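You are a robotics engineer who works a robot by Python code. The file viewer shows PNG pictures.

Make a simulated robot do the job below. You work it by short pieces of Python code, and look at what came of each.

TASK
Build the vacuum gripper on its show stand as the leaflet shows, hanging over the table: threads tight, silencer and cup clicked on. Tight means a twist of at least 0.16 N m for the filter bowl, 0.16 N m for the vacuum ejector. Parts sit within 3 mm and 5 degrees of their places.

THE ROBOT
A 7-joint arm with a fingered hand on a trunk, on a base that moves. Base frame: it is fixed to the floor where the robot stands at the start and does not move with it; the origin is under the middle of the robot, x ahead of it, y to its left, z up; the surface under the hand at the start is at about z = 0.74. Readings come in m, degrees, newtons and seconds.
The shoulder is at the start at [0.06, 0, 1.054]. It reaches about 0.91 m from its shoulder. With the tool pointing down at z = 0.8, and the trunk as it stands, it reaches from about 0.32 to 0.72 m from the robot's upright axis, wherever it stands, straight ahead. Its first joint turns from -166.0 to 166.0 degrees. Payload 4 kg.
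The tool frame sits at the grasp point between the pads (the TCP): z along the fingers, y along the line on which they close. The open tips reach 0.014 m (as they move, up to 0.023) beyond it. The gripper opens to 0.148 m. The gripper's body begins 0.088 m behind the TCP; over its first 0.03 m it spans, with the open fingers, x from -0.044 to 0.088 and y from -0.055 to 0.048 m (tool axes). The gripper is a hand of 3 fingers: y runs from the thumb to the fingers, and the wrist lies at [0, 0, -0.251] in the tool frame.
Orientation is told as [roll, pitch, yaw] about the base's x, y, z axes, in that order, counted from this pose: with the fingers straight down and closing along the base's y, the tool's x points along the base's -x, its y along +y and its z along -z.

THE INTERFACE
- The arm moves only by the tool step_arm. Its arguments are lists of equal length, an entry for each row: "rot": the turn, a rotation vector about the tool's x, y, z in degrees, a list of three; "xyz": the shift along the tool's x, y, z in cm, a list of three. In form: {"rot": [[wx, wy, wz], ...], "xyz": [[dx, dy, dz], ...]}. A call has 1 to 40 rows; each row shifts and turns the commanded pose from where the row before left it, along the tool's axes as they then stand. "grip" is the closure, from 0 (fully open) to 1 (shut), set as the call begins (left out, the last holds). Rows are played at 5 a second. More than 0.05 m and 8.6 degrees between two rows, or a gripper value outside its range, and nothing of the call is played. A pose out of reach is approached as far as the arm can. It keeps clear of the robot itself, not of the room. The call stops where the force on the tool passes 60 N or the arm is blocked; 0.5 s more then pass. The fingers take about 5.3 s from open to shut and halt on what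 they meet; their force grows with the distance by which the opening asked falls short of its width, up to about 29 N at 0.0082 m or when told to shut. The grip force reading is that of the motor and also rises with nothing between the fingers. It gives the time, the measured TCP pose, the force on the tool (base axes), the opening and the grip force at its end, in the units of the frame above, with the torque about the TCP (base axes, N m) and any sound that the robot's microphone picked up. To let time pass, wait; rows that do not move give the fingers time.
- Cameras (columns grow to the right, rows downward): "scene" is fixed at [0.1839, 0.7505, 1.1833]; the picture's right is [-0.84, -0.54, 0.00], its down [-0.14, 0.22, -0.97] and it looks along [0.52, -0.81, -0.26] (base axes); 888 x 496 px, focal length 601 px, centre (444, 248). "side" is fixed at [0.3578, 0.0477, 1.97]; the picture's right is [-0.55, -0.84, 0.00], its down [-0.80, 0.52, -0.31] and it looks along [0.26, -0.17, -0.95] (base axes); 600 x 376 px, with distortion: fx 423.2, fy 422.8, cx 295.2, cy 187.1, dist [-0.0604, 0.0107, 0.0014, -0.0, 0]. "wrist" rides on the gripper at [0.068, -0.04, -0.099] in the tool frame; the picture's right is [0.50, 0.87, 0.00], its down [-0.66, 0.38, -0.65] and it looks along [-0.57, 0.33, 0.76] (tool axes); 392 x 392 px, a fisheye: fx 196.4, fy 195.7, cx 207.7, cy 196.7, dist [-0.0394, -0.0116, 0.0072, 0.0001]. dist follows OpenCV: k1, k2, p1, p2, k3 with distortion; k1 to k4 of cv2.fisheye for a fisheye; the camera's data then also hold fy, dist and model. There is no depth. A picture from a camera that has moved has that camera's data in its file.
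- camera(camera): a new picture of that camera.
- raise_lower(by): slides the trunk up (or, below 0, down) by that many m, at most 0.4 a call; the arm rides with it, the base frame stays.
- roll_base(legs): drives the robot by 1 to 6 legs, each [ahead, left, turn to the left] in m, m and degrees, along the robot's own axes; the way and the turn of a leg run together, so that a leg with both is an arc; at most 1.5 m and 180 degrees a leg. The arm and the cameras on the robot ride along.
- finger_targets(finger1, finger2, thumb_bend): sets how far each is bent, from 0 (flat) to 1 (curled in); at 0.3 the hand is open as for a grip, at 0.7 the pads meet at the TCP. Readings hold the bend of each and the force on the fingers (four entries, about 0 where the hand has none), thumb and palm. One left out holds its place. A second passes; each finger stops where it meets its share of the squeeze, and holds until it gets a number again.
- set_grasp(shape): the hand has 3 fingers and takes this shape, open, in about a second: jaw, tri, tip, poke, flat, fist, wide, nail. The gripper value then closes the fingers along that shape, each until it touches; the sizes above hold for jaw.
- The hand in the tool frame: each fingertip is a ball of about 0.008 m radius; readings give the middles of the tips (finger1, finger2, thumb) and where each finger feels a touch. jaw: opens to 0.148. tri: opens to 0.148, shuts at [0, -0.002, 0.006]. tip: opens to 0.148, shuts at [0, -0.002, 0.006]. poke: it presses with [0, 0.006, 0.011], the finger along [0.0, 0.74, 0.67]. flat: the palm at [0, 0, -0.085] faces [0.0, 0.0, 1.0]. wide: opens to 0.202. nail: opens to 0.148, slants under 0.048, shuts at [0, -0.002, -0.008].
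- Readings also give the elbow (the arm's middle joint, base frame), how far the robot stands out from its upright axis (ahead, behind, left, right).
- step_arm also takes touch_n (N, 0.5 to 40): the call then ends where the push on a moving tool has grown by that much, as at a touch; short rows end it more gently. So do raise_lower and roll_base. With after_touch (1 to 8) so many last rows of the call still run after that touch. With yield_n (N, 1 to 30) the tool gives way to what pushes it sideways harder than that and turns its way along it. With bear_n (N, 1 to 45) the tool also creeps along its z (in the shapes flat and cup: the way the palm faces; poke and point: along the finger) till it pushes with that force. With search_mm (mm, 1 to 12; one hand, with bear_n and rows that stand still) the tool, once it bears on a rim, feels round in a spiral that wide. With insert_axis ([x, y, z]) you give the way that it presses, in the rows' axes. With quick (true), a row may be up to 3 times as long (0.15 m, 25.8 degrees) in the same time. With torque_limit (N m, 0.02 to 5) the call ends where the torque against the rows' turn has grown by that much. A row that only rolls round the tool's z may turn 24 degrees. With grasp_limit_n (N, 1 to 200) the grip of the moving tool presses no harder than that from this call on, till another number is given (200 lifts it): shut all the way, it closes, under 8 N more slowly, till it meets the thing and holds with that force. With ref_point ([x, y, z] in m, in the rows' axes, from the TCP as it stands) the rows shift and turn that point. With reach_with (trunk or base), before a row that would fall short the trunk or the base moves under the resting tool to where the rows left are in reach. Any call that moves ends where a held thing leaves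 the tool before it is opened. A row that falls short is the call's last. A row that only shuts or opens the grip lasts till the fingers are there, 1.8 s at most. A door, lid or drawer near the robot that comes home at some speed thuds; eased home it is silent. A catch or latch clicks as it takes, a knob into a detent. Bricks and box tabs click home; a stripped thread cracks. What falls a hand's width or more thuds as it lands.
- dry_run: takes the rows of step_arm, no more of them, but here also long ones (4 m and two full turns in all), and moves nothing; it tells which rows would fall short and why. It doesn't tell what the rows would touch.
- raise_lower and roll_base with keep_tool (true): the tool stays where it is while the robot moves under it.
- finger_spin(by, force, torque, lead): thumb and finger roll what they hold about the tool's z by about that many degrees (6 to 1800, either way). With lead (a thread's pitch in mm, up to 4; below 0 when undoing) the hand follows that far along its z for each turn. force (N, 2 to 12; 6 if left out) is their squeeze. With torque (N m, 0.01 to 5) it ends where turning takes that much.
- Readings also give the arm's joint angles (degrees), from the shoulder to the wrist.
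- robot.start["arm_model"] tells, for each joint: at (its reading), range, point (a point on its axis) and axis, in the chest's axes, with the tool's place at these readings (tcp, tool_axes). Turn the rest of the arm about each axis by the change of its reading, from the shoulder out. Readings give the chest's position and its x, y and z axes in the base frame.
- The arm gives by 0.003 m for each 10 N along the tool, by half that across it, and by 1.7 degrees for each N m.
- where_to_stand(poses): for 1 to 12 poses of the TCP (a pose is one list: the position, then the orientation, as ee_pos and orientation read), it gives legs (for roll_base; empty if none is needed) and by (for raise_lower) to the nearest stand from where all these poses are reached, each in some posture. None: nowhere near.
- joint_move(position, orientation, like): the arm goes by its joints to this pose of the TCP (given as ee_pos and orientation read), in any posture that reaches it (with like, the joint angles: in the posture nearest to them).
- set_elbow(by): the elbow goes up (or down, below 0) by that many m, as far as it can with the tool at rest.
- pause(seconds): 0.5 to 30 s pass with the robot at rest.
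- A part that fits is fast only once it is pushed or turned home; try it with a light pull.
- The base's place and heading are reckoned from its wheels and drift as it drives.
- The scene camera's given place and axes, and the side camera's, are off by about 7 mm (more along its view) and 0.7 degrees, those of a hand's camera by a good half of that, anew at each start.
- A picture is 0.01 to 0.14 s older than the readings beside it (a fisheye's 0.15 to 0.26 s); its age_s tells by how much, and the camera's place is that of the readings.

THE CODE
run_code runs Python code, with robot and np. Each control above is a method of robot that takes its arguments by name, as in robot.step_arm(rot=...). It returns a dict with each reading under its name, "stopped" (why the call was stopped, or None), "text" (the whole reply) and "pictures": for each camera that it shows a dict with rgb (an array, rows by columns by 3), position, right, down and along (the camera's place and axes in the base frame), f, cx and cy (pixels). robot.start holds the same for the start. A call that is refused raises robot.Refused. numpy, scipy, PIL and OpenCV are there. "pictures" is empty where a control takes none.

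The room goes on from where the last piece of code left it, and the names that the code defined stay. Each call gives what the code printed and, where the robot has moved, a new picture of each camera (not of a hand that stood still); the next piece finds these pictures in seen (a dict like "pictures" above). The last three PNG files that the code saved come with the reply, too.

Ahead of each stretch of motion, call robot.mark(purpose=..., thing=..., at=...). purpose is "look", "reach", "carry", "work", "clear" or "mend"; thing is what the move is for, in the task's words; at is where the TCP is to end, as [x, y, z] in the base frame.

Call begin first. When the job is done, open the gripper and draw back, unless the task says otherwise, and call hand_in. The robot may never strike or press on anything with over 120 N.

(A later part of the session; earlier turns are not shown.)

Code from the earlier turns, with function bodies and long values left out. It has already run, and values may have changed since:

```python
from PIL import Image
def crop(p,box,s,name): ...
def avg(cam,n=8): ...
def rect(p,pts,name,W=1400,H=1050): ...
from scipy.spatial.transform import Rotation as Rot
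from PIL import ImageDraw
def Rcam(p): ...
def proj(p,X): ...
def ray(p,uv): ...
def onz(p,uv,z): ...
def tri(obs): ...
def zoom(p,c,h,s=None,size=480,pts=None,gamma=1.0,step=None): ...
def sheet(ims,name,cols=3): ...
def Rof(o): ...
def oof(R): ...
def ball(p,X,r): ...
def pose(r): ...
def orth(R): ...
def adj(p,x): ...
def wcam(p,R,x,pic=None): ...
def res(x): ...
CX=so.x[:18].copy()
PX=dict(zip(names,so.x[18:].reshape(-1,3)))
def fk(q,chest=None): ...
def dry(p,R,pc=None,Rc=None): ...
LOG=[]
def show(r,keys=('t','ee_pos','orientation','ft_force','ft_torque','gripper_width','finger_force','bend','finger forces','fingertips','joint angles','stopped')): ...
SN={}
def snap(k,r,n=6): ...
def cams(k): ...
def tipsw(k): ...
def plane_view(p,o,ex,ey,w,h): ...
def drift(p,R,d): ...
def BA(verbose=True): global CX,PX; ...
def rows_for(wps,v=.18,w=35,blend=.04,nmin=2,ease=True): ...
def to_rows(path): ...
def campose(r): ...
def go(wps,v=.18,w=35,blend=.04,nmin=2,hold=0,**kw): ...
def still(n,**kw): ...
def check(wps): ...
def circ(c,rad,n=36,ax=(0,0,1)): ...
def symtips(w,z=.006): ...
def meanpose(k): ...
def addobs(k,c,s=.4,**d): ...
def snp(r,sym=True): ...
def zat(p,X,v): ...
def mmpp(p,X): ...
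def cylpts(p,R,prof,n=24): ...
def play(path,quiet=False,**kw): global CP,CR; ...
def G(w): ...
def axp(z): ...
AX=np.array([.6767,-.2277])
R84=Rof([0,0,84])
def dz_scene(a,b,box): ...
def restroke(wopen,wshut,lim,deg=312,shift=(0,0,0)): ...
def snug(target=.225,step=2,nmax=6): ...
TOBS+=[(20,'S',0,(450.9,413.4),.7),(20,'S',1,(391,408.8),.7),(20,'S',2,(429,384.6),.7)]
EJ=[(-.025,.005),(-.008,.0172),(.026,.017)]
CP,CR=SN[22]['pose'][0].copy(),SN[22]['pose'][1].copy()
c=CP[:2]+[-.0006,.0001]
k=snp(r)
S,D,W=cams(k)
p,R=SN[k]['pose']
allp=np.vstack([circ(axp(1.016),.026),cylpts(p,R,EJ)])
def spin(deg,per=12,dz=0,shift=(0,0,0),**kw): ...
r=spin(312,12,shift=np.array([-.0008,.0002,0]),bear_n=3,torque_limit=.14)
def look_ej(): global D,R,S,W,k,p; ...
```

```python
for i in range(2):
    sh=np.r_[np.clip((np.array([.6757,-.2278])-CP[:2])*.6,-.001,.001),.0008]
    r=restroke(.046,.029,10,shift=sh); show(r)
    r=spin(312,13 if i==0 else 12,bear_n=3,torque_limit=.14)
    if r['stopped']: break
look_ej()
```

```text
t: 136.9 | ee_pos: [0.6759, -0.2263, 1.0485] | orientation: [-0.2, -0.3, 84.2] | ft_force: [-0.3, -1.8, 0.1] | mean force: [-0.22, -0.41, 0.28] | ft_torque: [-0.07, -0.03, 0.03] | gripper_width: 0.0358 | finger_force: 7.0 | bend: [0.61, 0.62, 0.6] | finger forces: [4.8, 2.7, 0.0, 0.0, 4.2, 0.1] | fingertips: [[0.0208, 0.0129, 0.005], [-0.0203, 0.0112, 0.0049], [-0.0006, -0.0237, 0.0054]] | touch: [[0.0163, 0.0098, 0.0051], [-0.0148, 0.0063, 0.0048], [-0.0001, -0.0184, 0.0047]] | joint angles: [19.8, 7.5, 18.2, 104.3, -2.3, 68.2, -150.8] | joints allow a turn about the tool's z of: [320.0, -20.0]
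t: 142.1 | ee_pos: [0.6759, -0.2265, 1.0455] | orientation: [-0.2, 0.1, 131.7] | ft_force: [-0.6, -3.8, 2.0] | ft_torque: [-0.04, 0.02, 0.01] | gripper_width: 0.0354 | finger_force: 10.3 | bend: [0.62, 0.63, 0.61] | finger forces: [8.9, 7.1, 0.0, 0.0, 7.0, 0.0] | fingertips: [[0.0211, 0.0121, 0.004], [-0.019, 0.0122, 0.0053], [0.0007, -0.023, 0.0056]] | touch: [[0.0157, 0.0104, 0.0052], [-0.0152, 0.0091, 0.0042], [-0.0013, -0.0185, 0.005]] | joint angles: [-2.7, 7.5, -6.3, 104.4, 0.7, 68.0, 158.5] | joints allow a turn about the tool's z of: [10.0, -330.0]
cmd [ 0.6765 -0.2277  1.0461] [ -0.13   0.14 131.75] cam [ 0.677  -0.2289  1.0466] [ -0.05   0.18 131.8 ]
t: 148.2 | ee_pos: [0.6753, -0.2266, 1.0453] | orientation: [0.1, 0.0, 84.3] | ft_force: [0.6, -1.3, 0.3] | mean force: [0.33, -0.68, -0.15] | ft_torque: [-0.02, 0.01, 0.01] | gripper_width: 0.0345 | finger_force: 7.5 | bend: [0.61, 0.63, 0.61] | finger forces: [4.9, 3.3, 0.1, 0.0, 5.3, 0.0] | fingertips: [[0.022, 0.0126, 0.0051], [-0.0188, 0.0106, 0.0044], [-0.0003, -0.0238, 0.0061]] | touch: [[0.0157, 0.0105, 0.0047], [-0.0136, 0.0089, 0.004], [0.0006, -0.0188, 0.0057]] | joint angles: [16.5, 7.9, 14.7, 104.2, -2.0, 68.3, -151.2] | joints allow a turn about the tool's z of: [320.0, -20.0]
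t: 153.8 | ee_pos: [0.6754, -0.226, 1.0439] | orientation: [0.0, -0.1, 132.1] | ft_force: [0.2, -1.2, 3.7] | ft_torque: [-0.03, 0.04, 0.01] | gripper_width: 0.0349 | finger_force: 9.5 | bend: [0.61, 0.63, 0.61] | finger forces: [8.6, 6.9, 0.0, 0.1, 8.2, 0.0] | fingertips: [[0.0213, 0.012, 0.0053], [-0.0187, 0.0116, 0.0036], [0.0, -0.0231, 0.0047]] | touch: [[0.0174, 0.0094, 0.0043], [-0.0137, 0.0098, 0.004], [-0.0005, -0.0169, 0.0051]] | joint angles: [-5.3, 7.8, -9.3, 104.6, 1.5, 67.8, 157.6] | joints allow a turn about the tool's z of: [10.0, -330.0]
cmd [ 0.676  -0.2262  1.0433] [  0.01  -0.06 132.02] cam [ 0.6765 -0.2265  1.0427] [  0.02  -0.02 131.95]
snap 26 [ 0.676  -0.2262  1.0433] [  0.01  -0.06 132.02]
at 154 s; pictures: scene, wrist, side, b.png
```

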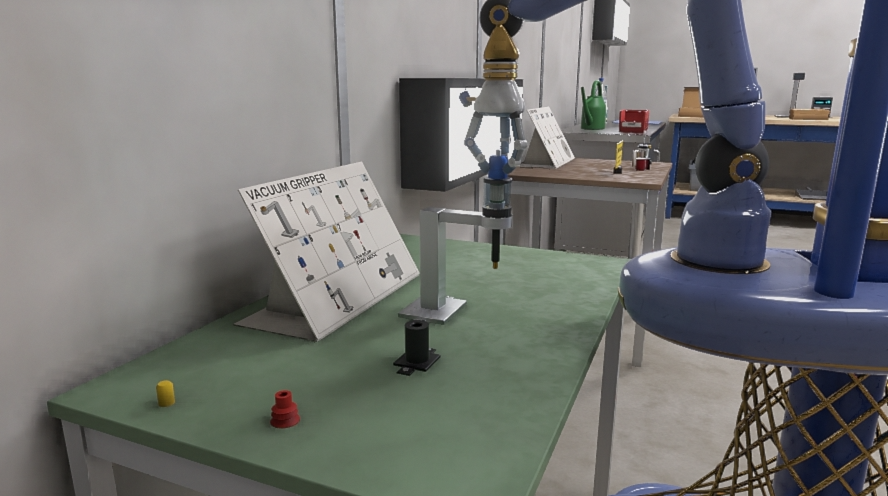

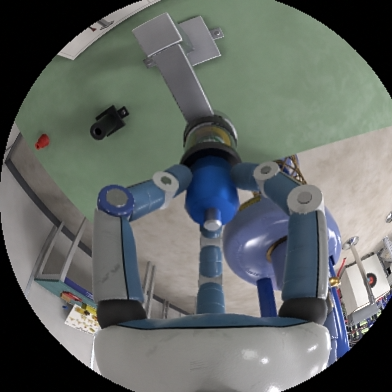

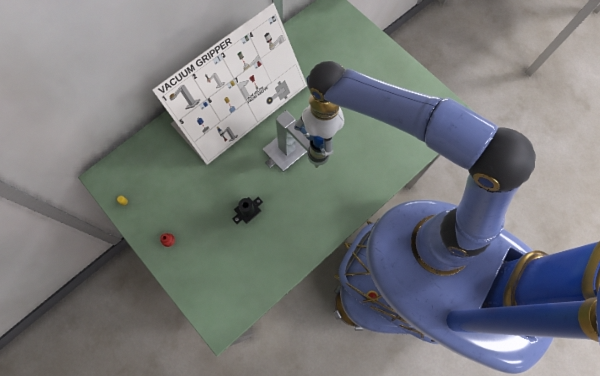

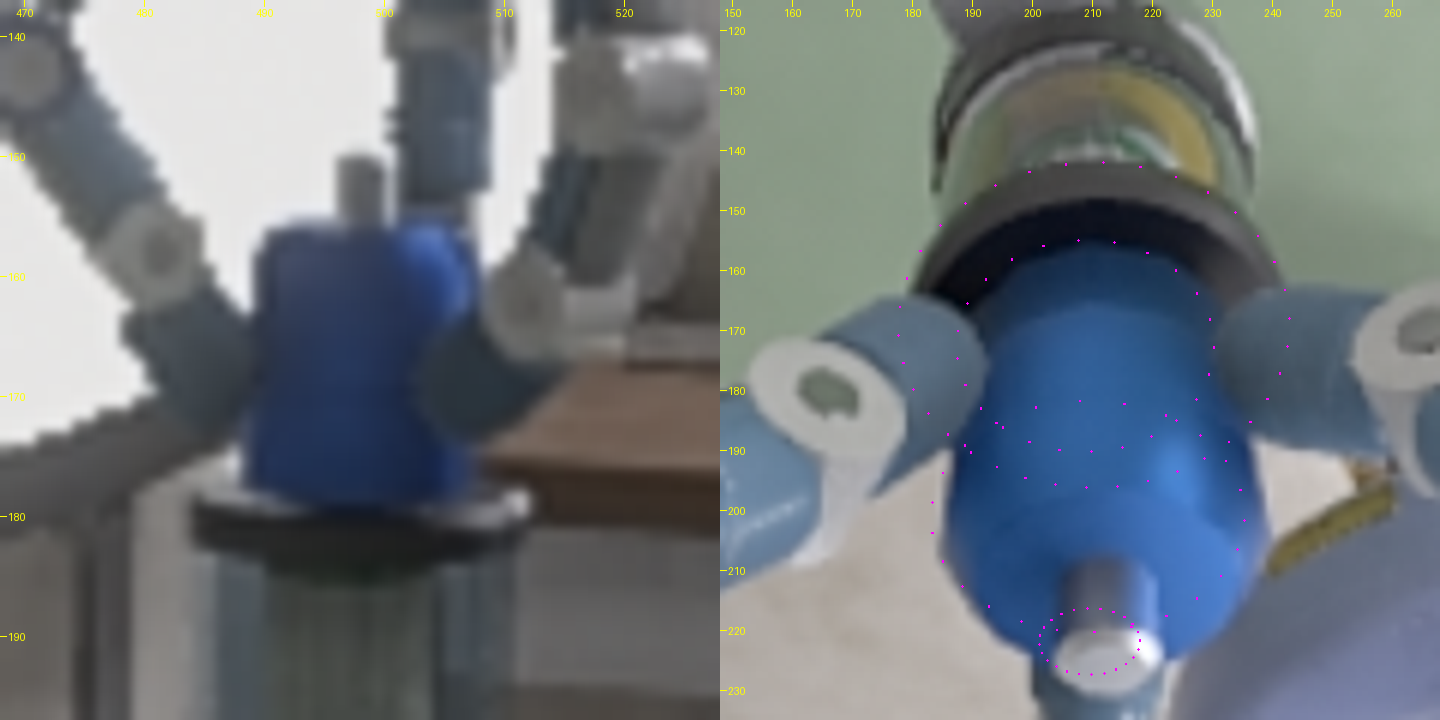

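```python
r=restroke(.046,.029,12,shift=np.array([0,-.001,.001])); show(r)
r=spin(312,8,bear_n=3,torque_limit=.20)
look_ej()
```

```text
t: 159.9 | ee_pos: [0.6744, -0.2257, 1.042] | orientation: [0.2, -0.1, 84.3] | ft_force: [0.1, -0.2, 0.0] | mean force: [0.06, -0.26, 0.2] | ft_torque: [0.0, -0.01, -0.04] | gripper_width: 0.0354 | finger_force: 8.7 | bend: [0.61, 0.63, 0.6] | finger forces: [5.1, 3.9, 0.1, 0.0, 5.1, 0.0] | fingertips: [[0.0206, 0.0119, 0.0051], [-0.0198, 0.0112, 0.0051], [0.0, -0.0238, 0.0052]] | touch: [[0.0179, 0.0081, 0.0047], [-0.0141, 0.0083, 0.0056], [-0.0001, -0.0178, 0.0052]] | joint angles: [15.1, 7.8, 13.1, 104.8, -1.7, 67.6, -151.6] | joints allow a turn about the tool's z of: [330.0, -20.0]
t: 165.0 | ee_pos: [0.676, -0.2271, 1.0415] | orientation: [0.3, -0.2, -68.2] | ft_force: [1.8, 0.5, 0.9] | ft_torque: [-0.05, -0.08, 0.21] | gripper_width: 0.0358 | finger_force: 11.8 | bend: [0.63, 0.62, 0.6] | finger forces: [7.0, 12.7, 0.0, 0.0, 10.0, 0.0] | fingertips: [[0.02, 0.0091, 0.0037], [-0.0184, 0.0132, 0.005], [0.0, -0.0238, 0.0052]] | touch: [[0.0144, 0.0073, 0.0042], [-0.0163, 0.0105, 0.0046], [0.0003, -0.0179, 0.0047]] | joint angles: [4.4, 7.7, 1.4, 105.0, -0.4, 67.2, -0.5] | joints allow a turn about the tool's z of: [170.0, -170.0] | stopped in row 20: the torque grew by the amount asked; the commanded pose is now the measured one
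cmd [ 0.6768 -0.2269  1.0415] [  0.2   -0.14 -68.18] cam [ 0.6777 -0.2266  1.0415] [  0.1   -0.09 -68.16]
snap 27 [ 0.6768 -0.2269  1.0415] [  0.2   -0.14 -68.18]
at 165 s; pictures: scene, wrist, side, b.png
```

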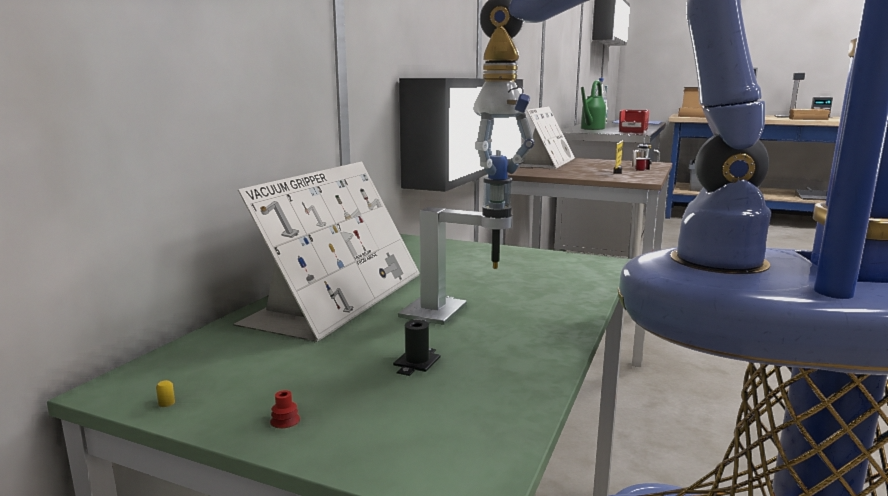

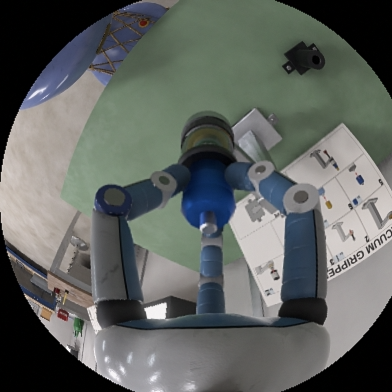

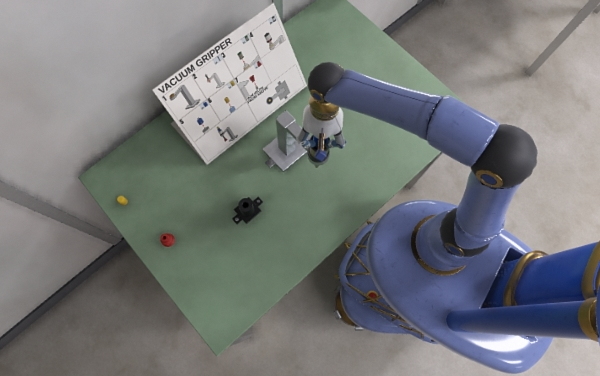

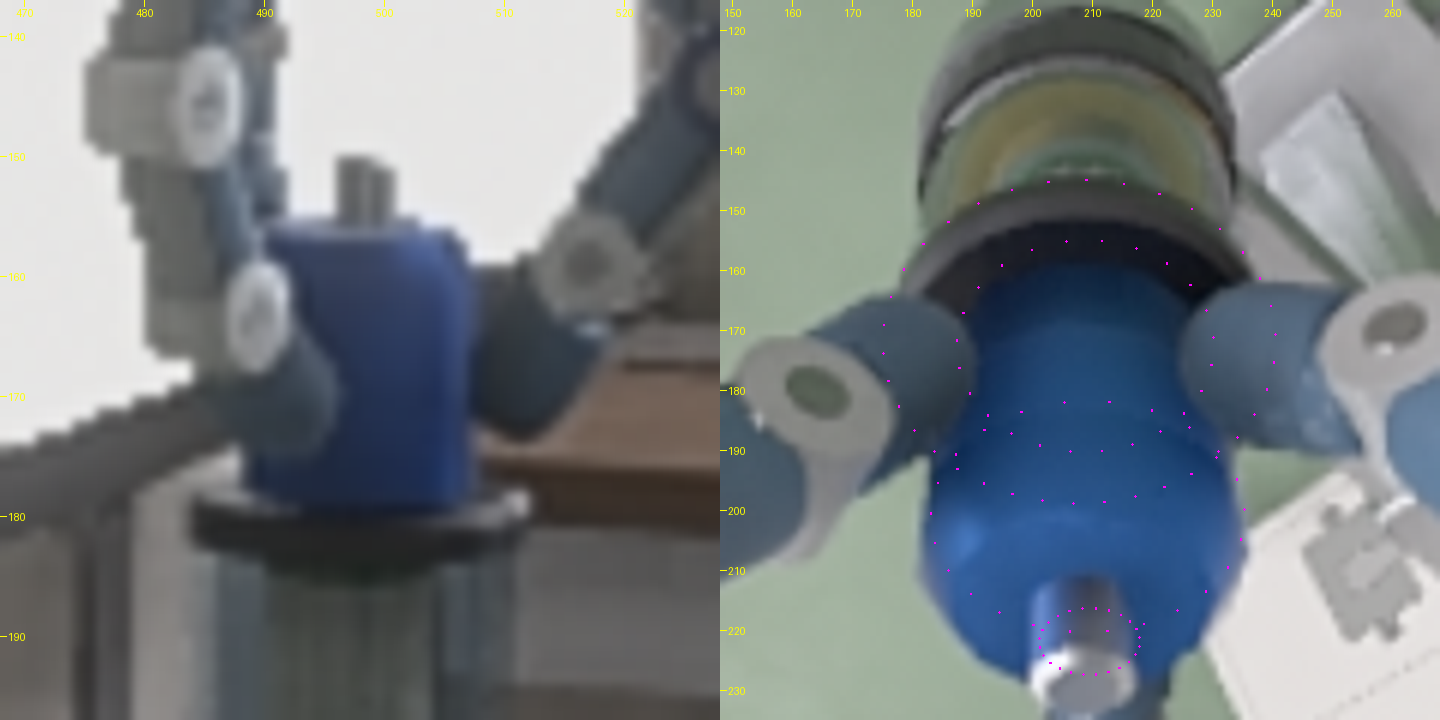

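```python
r=snug(target=.22,step=1.5,nmax=3); show(r)
S,D,W=cams(20)
bc=np.array([.2526,-.3913])
for uv in [(748,365),(740,410),(728,450),(690,482),(640,485),(620,290),(640,325),(680,346),(720,356),(800,368)]:
    d=ray(S,uv); t=((bc-S['position'][:2])@d[:2])/(d[:2]@d[:2]); X=S['position']+t*d; print(uv,np.linalg.norm(X[:2]-bc).round(3),X[2].round(3))
def floor_view(k,z=0,c=2):
    C=cams(k)[c]; im=Image.fromarray(plane_view(C,np.array([1.3,1.3,z]),np.array([0,-2.2,0]),np.array([-2.2,0,0]),704,704)); d=ImageDraw.Draw(im)
    for x in np.arange(-.8,1.3,.2):
        for y in np.arange(-.8,1.3,.2):
            u,v=(1.3-y)*320,(1.3-x)*320; d.ellipse([u-1,v-1,u+1,v+1],fill=(255,0,0) if abs(x)+abs(y)>.01 else (0,255,255))
    return im
sheet([floor_view(0),floor_view(20),floor_view(12,.25),floor_view(20,.25,1)],'a.png',2)
crop(cams(12)[2],(200,0,392,200),6,'b.png'); crop(cams(16)[2],(0,0,392,392),3,'c.png')
```

```text
[0.3, -0.4, -69.7] [0.0, -0.04, 0.26] [-0.03, -0.07, 0.25] None []
t: 165.7 | ee_pos: [0.6759, -0.2271, 1.0415] | orientation: [0.3, -0.4, -69.7] | ft_force: [2.7, 1.9, 1.6] | mean force: [2.61, 1.32, 0.6] | ft_torque: [-0.03, -0.07, 0.25] | gripper_width: 0.0358 | finger_force: 12.1 | bend: [0.63, 0.62, 0.6] | finger forces: [7.0, 12.4, 0.0, 0.0, 9.5, 0.0] | fingertips: [[0.0189, 0.0103, 0.0039], [-0.0184, 0.0132, 0.005], [0.0, -0.0238, 0.0052]] | touch: [[0.0136, 0.0079, 0.003], [-0.0154, 0.0096, 0.0047], [0.0005, -0.0174, 0.0044]] | joint angles: [4.2, 7.6, 1.3, 105.1, -0.5, 67.1, 1.1] | joints allow a turn about the tool's z of: [170.0, -170.0]
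(748, 365) 0.011 0.69
(740, 410) 0.009 0.597
(728, 450) 0.001 0.509
(690, 482) 0.06 0.419
(640, 485) 0.153 0.39
(620, 290) 0.223 0.81
(640, 325) 0.181 0.741
(680, 346) 0.107 0.706
(720, 356) 0.036 0.697
(800, 368) 0.091 0.706
at 166 s; pictures: scene, wrist, side, a.png, b.png, c.png
```

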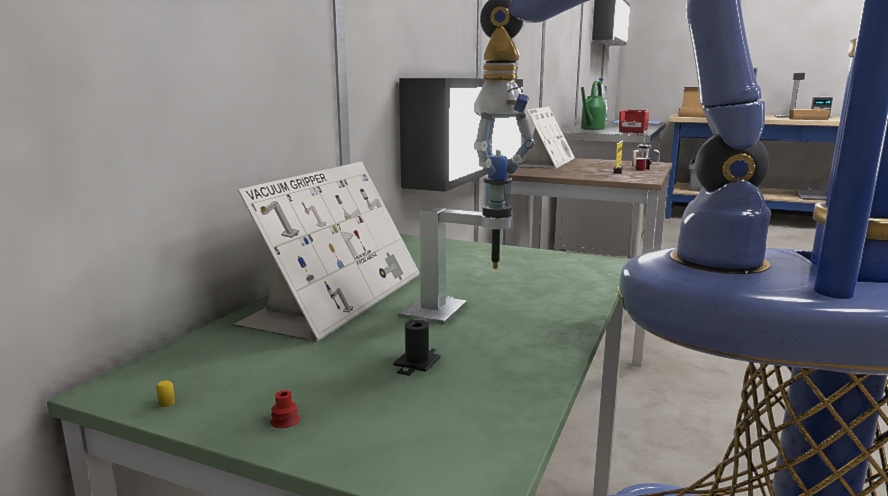

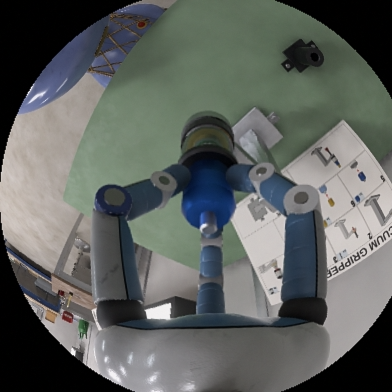

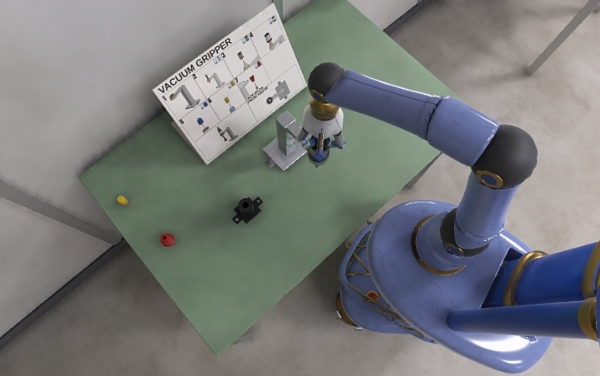

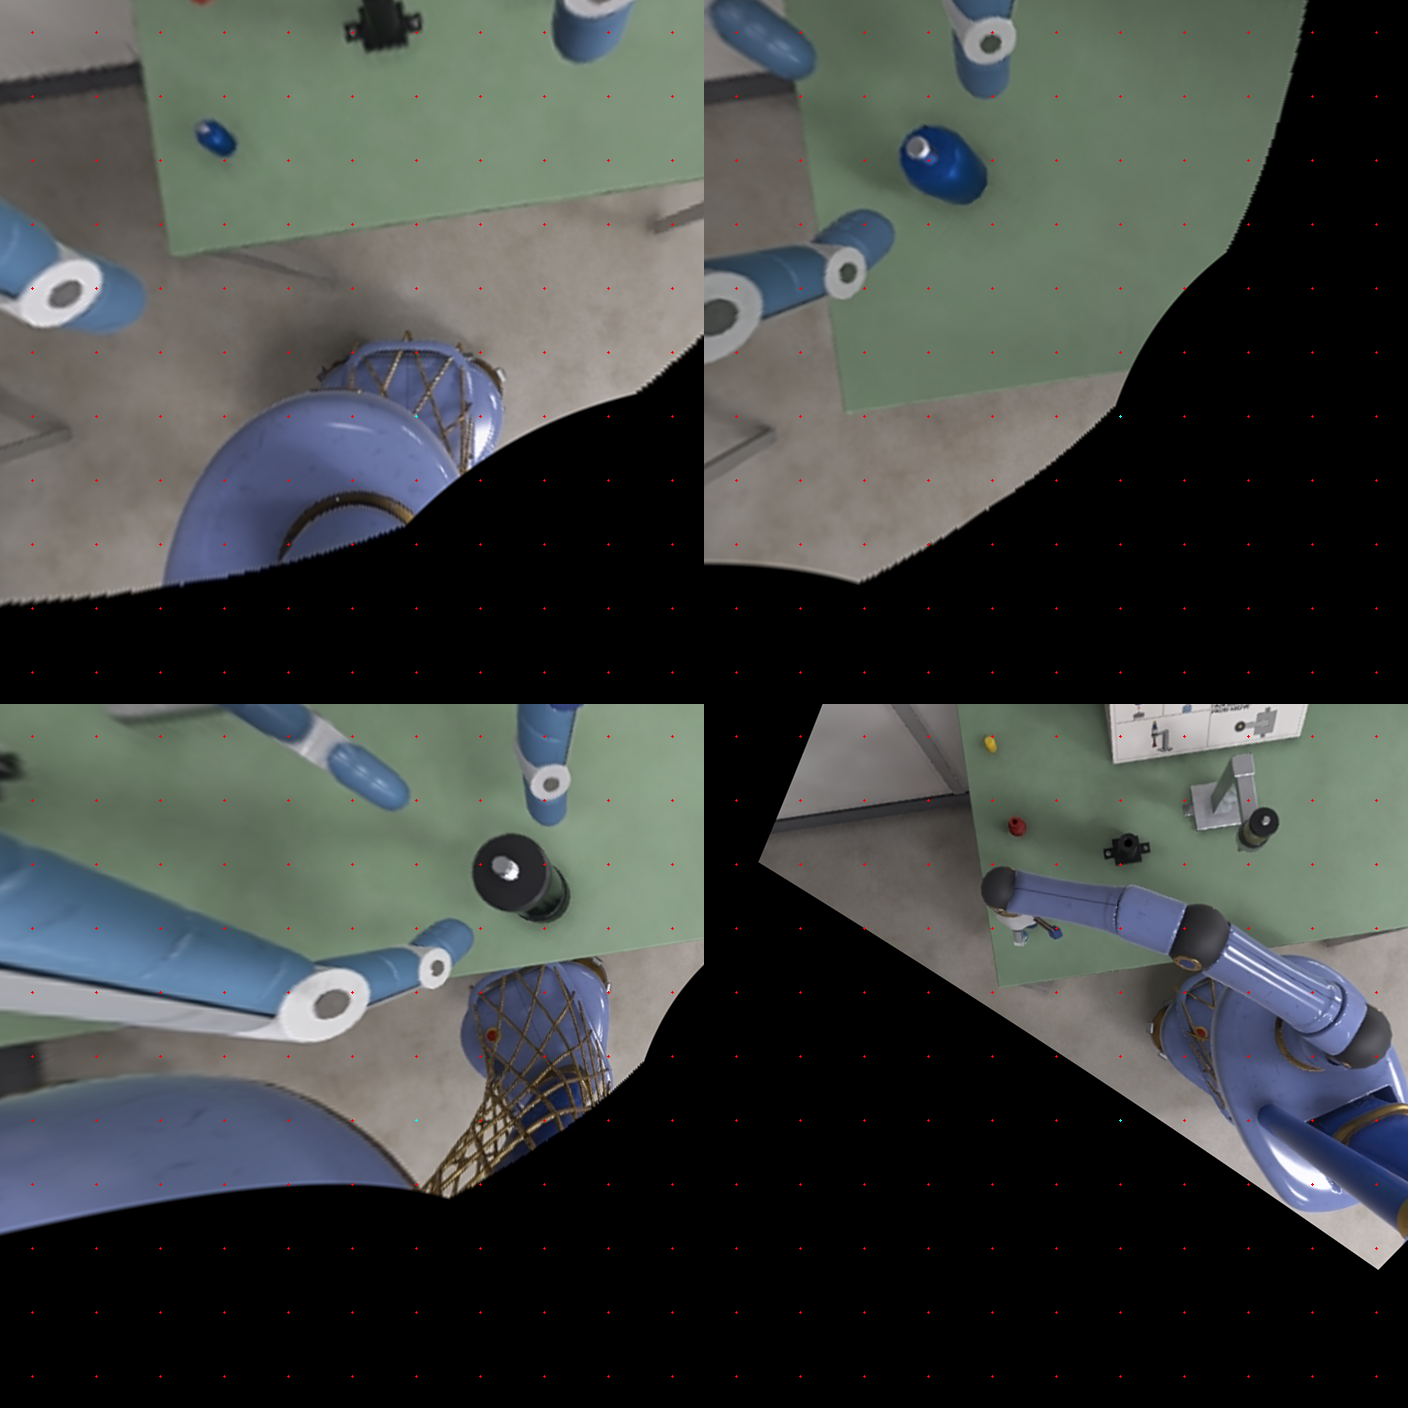

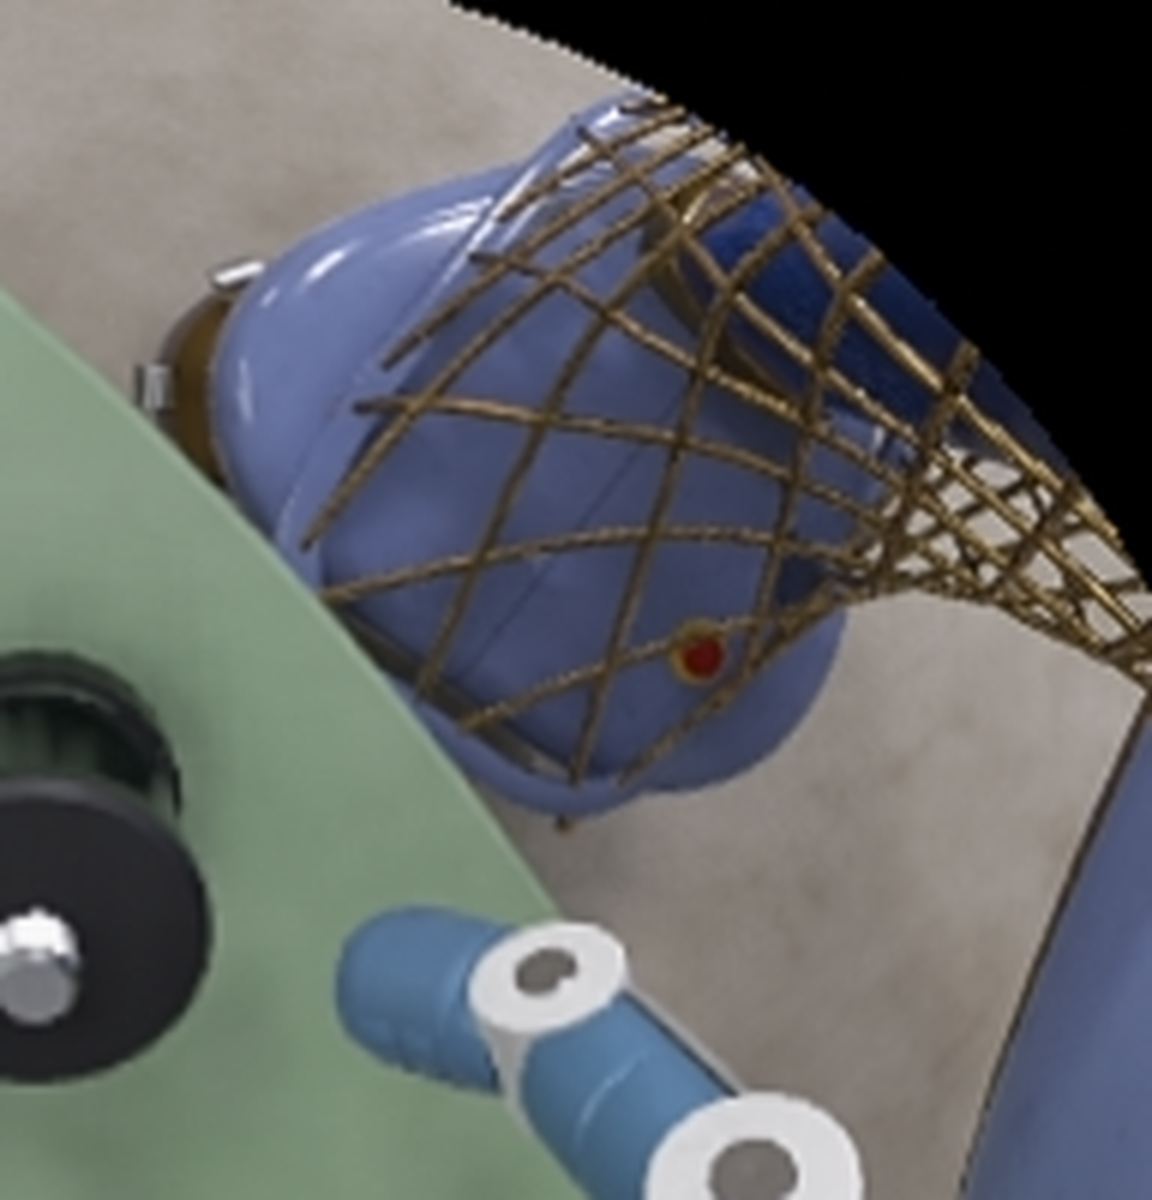

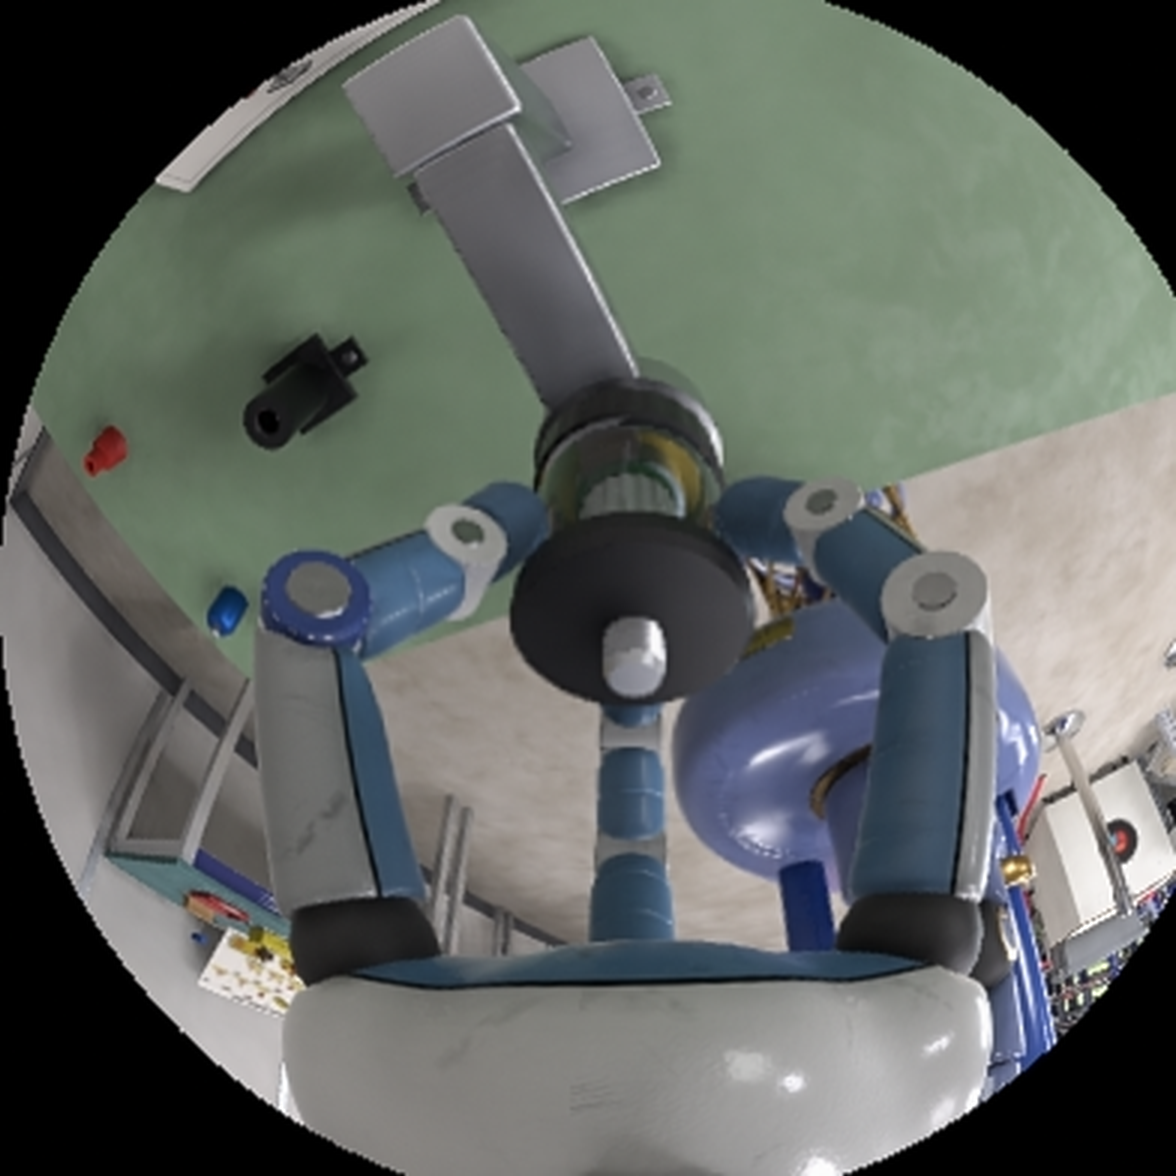

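```python
robot.mark(purpose='clear',thing='vacuum ejector',at=[float(AX[0]),float(AX[1]),1.137])
r=still(1,grip=G(.048),quiet=True)
r=robot.raise_lower(by=.095); print(r['text'])
Sx=adj(robot.camera(camera='scene')['pictures']['scene'],CX[:6]); crop(Sx,(560,150,888,496),3,'a.png')
```

```text
t: 168.9
ee_pos: [0.676, -0.2268, 1.1364]
orientation: [0.1, -0.2, -70.1]
ft_force: [0.2, 0.8, 0.1]
ft_torque: [0.01, -0.01, 0.01]
gripper_width: 0.048
finger_force: 0.1
shape: tip
bend: [0.57, 0.57, 0.57]
finger forces: [0.0, 0.1, 0.0, 0.0, 0.1, 0.1]
fingertips: [[0.027, 0.0162, 0.0067], [-0.028, 0.016, 0.0062], [0.0, -0.0312, 0.0056]]
joint angles: [4.9, 7.6, 2.0, 105.2, -0.5, 67.1, 1.6]
elbow: [0.3811, -0.3396, 1.4782]
trunk travel left (down, up): [-0.584, 0.006]
robot x, y, heading: [0.2526, -0.3913, 24.2]
stands out: [0.502, 0.299, 0.32, 0.32]
chest position: [0.2545, -0.3933, 1.1491]
chest axes: [[0.9121, 0.4099, 0.0], [-0.4099, 0.9121, -0.0001], [0.0, 0.0001, 1.0]]
at 169 s; pictures: scene, wrist, side, a.png
```

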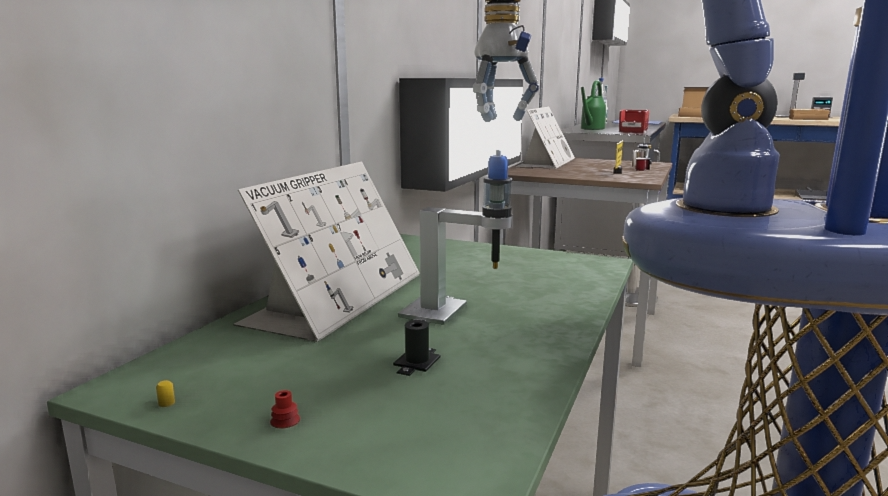

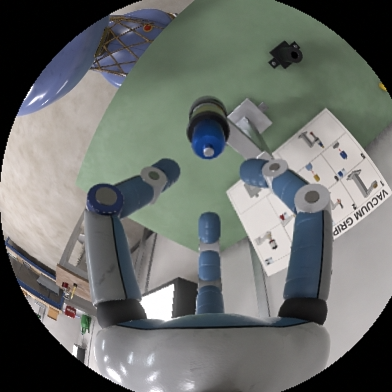

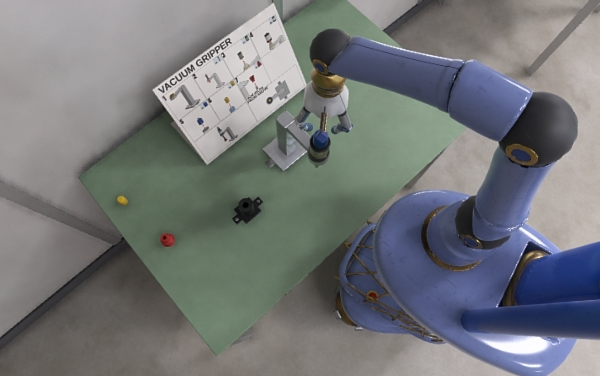

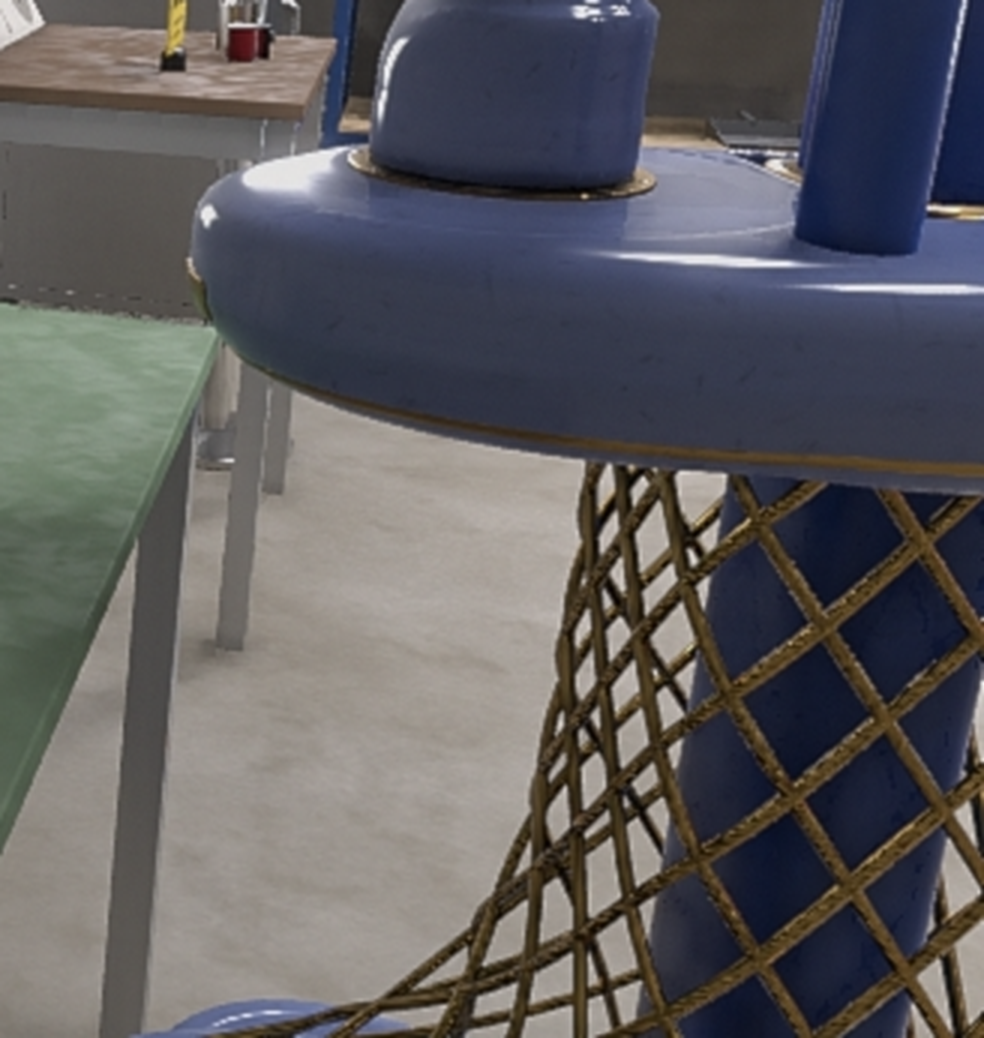

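```python
CP=CP+[0,0,.095]; k28=snp(r)
def leg_to(r,x,y,hd):
    x0,y0,h0=r['robot x, y, heading']; th=np.radians(hd-h0); a=np.radians(h0)+th/2
    l=np.array([[np.cos(a),np.sin(a)],[-np.sin(a),np.cos(a)]])@[x-x0,y-y0]/np.sinc(th/2/np.pi)
    return [float(l[0]),float(l[1]),float(hd-h0)]
sl=PX['sil_top'].copy()
robot.mark(purpose='reach',thing='silencer',at=[float(sl[0]),float(sl[1]),0.765])
r=robot.roll_base(legs=[leg_to(r,.372,-.125,34)]); print(r['text']); LOG.append(r)
STN=2; k=snp(r); CP,CR=[a.copy() for a in SN[k]['pose']]; S,D,W=cams(k)
PX['ej_top']=np.array([.6761,-.2273,1.0685])
allp=np.array([PX[n] for n in PX if n[:2] in('hs','hc','sc','l1','l2','l4','cu','si')or n=='ej_top'])
sheet([zoom(W,proj(W,PX[n])[0],hh,pts=proj(W,allp),gamma=.8) for n,hh in [('sil_top',15),('cup_top',15),('hs1',30),('sc2',25),('l4',15),('l1',15)]]+[zoom(S,proj(S,t)[0],15,pts=ball(S,t,.008)) for t in tipsw(k)],'a.png')
```

```text
snap 28 [ 0.6762 -0.2267  1.1371] [  0.1   -0.21 -70.11]
t: 171.4
ee_pos: [0.7602, 0.1038, 1.1363]
orientation: [0.0, -0.2, -60.7]
ft_force: [-0.6, 0.4, -0.2]
ft_torque: [-0.01, 0.02, -0.01]
gripper_width: 0.048
finger_force: 0.1
shape: tip
bend: [0.57, 0.57, 0.57]
finger forces: [0.0, 0.0, 0.1, 0.0, 0.0, 0.0]
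fingertips: [[0.027, 0.0162, 0.0067], [-0.028, 0.016, 0.0062], [0.0, -0.0312, 0.0056]]
joint angles: [4.9, 7.6, 2.0, 105.1, -0.5, 67.1, 1.6]
elbow: [0.4926, -0.0575, 1.479]
trunk travel left (down, up): [-0.585, 0.005]
robot x, y, heading: [0.3719, -0.1287, 33.7]
stands out: [0.502, 0.316, 0.32, 0.305]
chest position: [0.3705, -0.1296, 1.1488]
chest axes: [[0.8327, 0.5537, -0.0002], [-0.5537, 0.8327, -0.0002], [0.0, 0.0003, 1.0]]
snap 29 [0.7605 0.1039 1.1363] [  0.02  -0.19 -60.69]
at 171 s; pictures: scene, wrist, side, a.png
```

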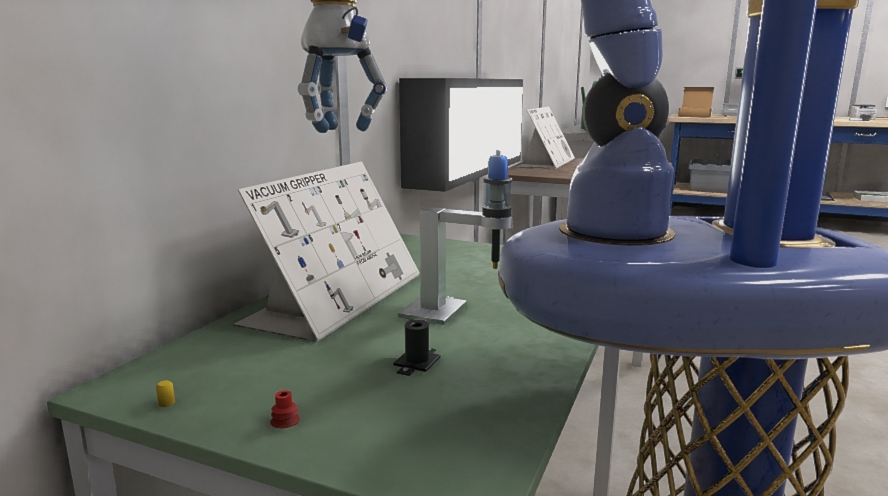

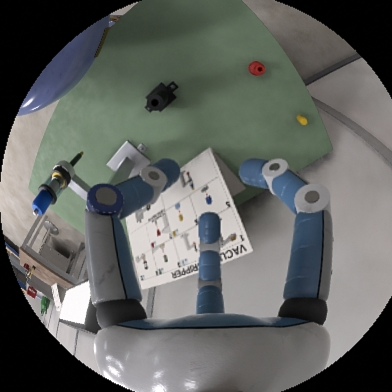

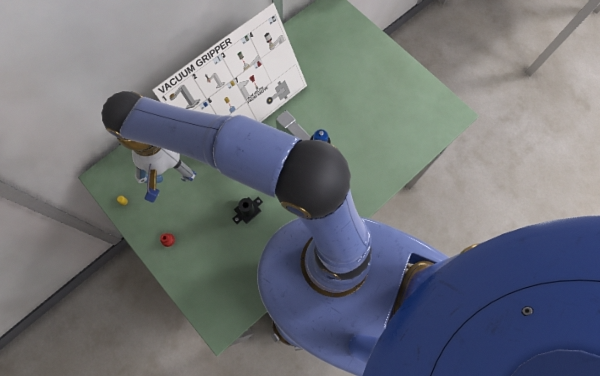

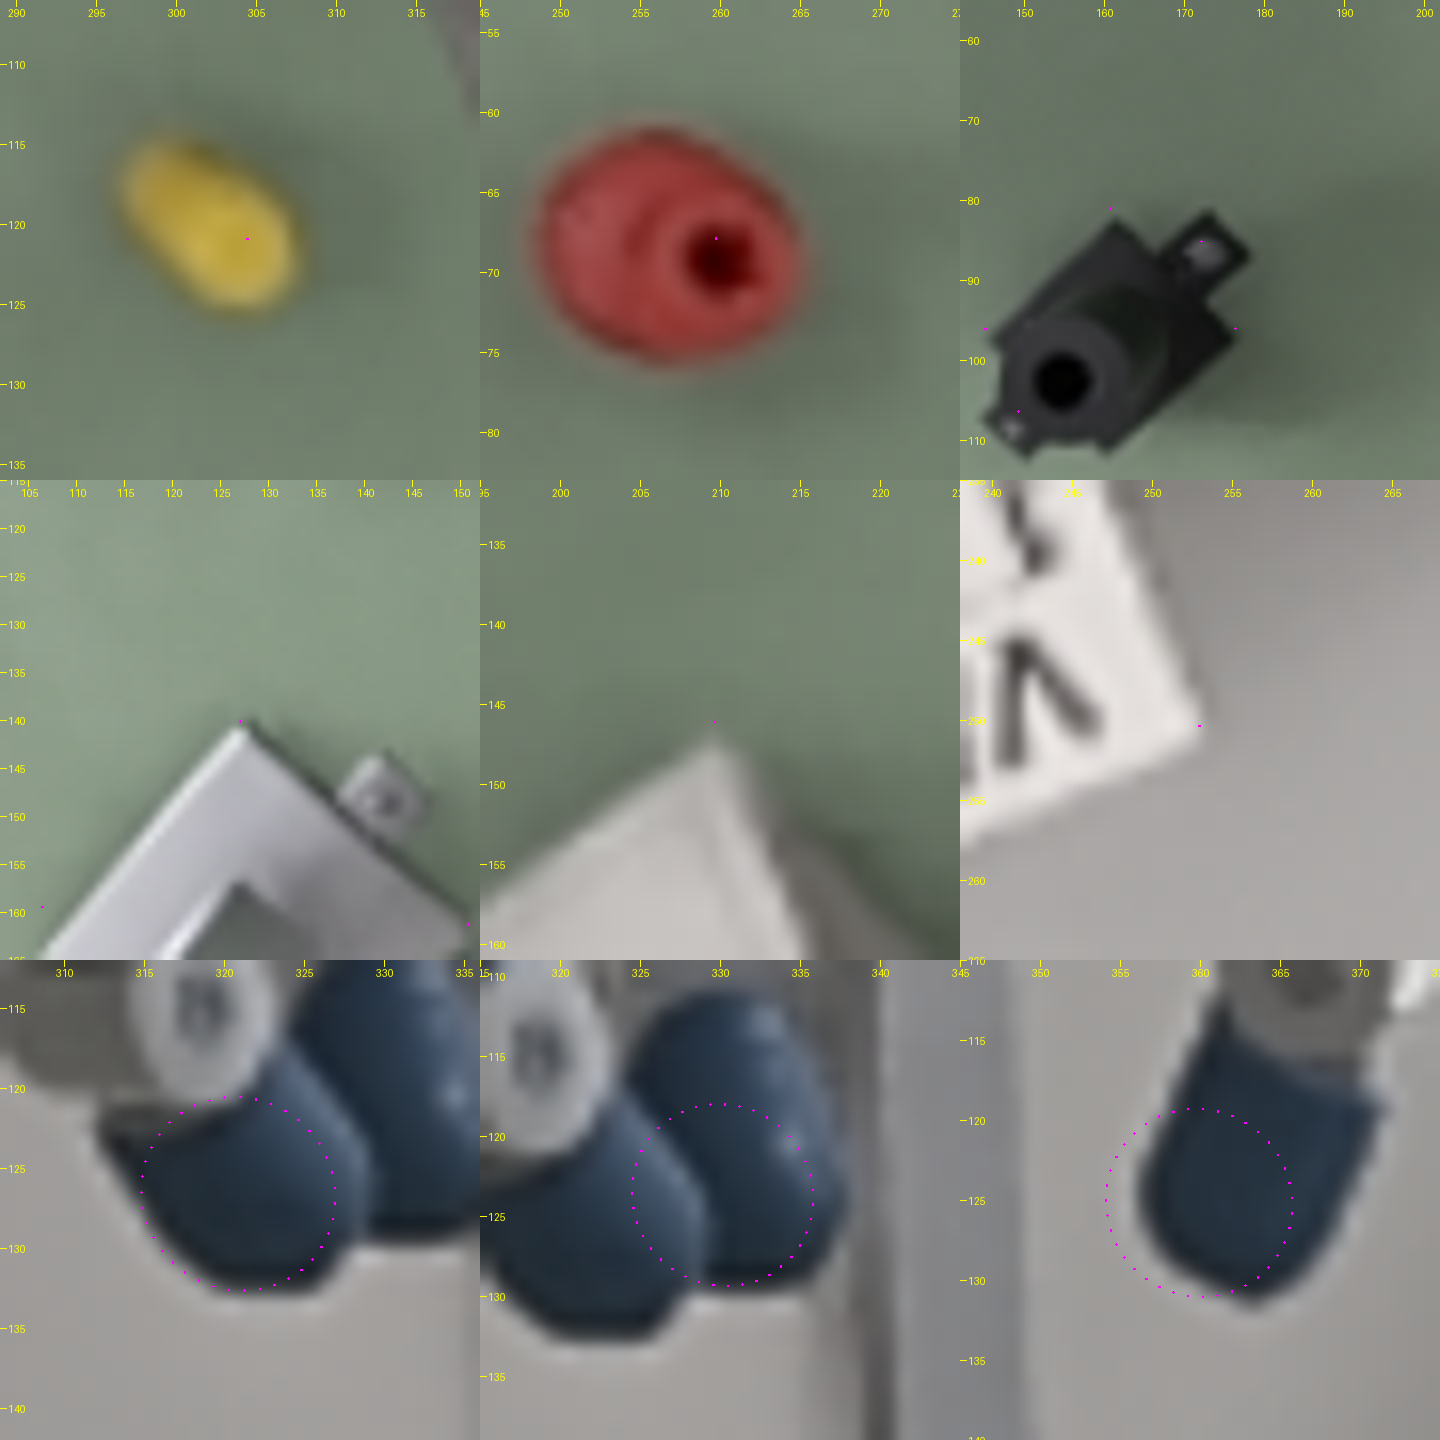

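```python
addobs(29,'W',sil_top=(304.3,122),cup_top=(260.1,69.3),hs1=(172.7,86.5),hs2=(148.4,108.5),hc2=(161.3,82.3),hc1=(176.3,97.3),hc3=(145.5,97.3),sc2=(127.2,140.3))
addobs(29,'W',.7,l4=(209.7,147.1),l1=(253.4,251.3))
TOBS+=[(29,'S',0,(322.7,126.9),.6),(29,'S',1,(332,124.1),.6),(29,'S',2,(362,125.2),.6)]
PX['stem_tip']=np.array([.6767,-.2277,.847])
ims=[]
for j in (28,29):
    S,D,W=cams(j); allp=np.array([PX['ej_top'],PX['stem_tip']])
    ims+=[zoom(C,proj(C,PX[n])[0],12,pts=proj(C,allp),gamma=.8) for C,n in ([(S,'ej_top'),(S,'stem_tip'),(W,'ej_top')] if j==28 else [(W,'ej_top'),(W,'stem_tip'),(D,'ej_top')])]
sheet(ims,'a.png')
```

```text
at 171 s; pictures: a.png
```

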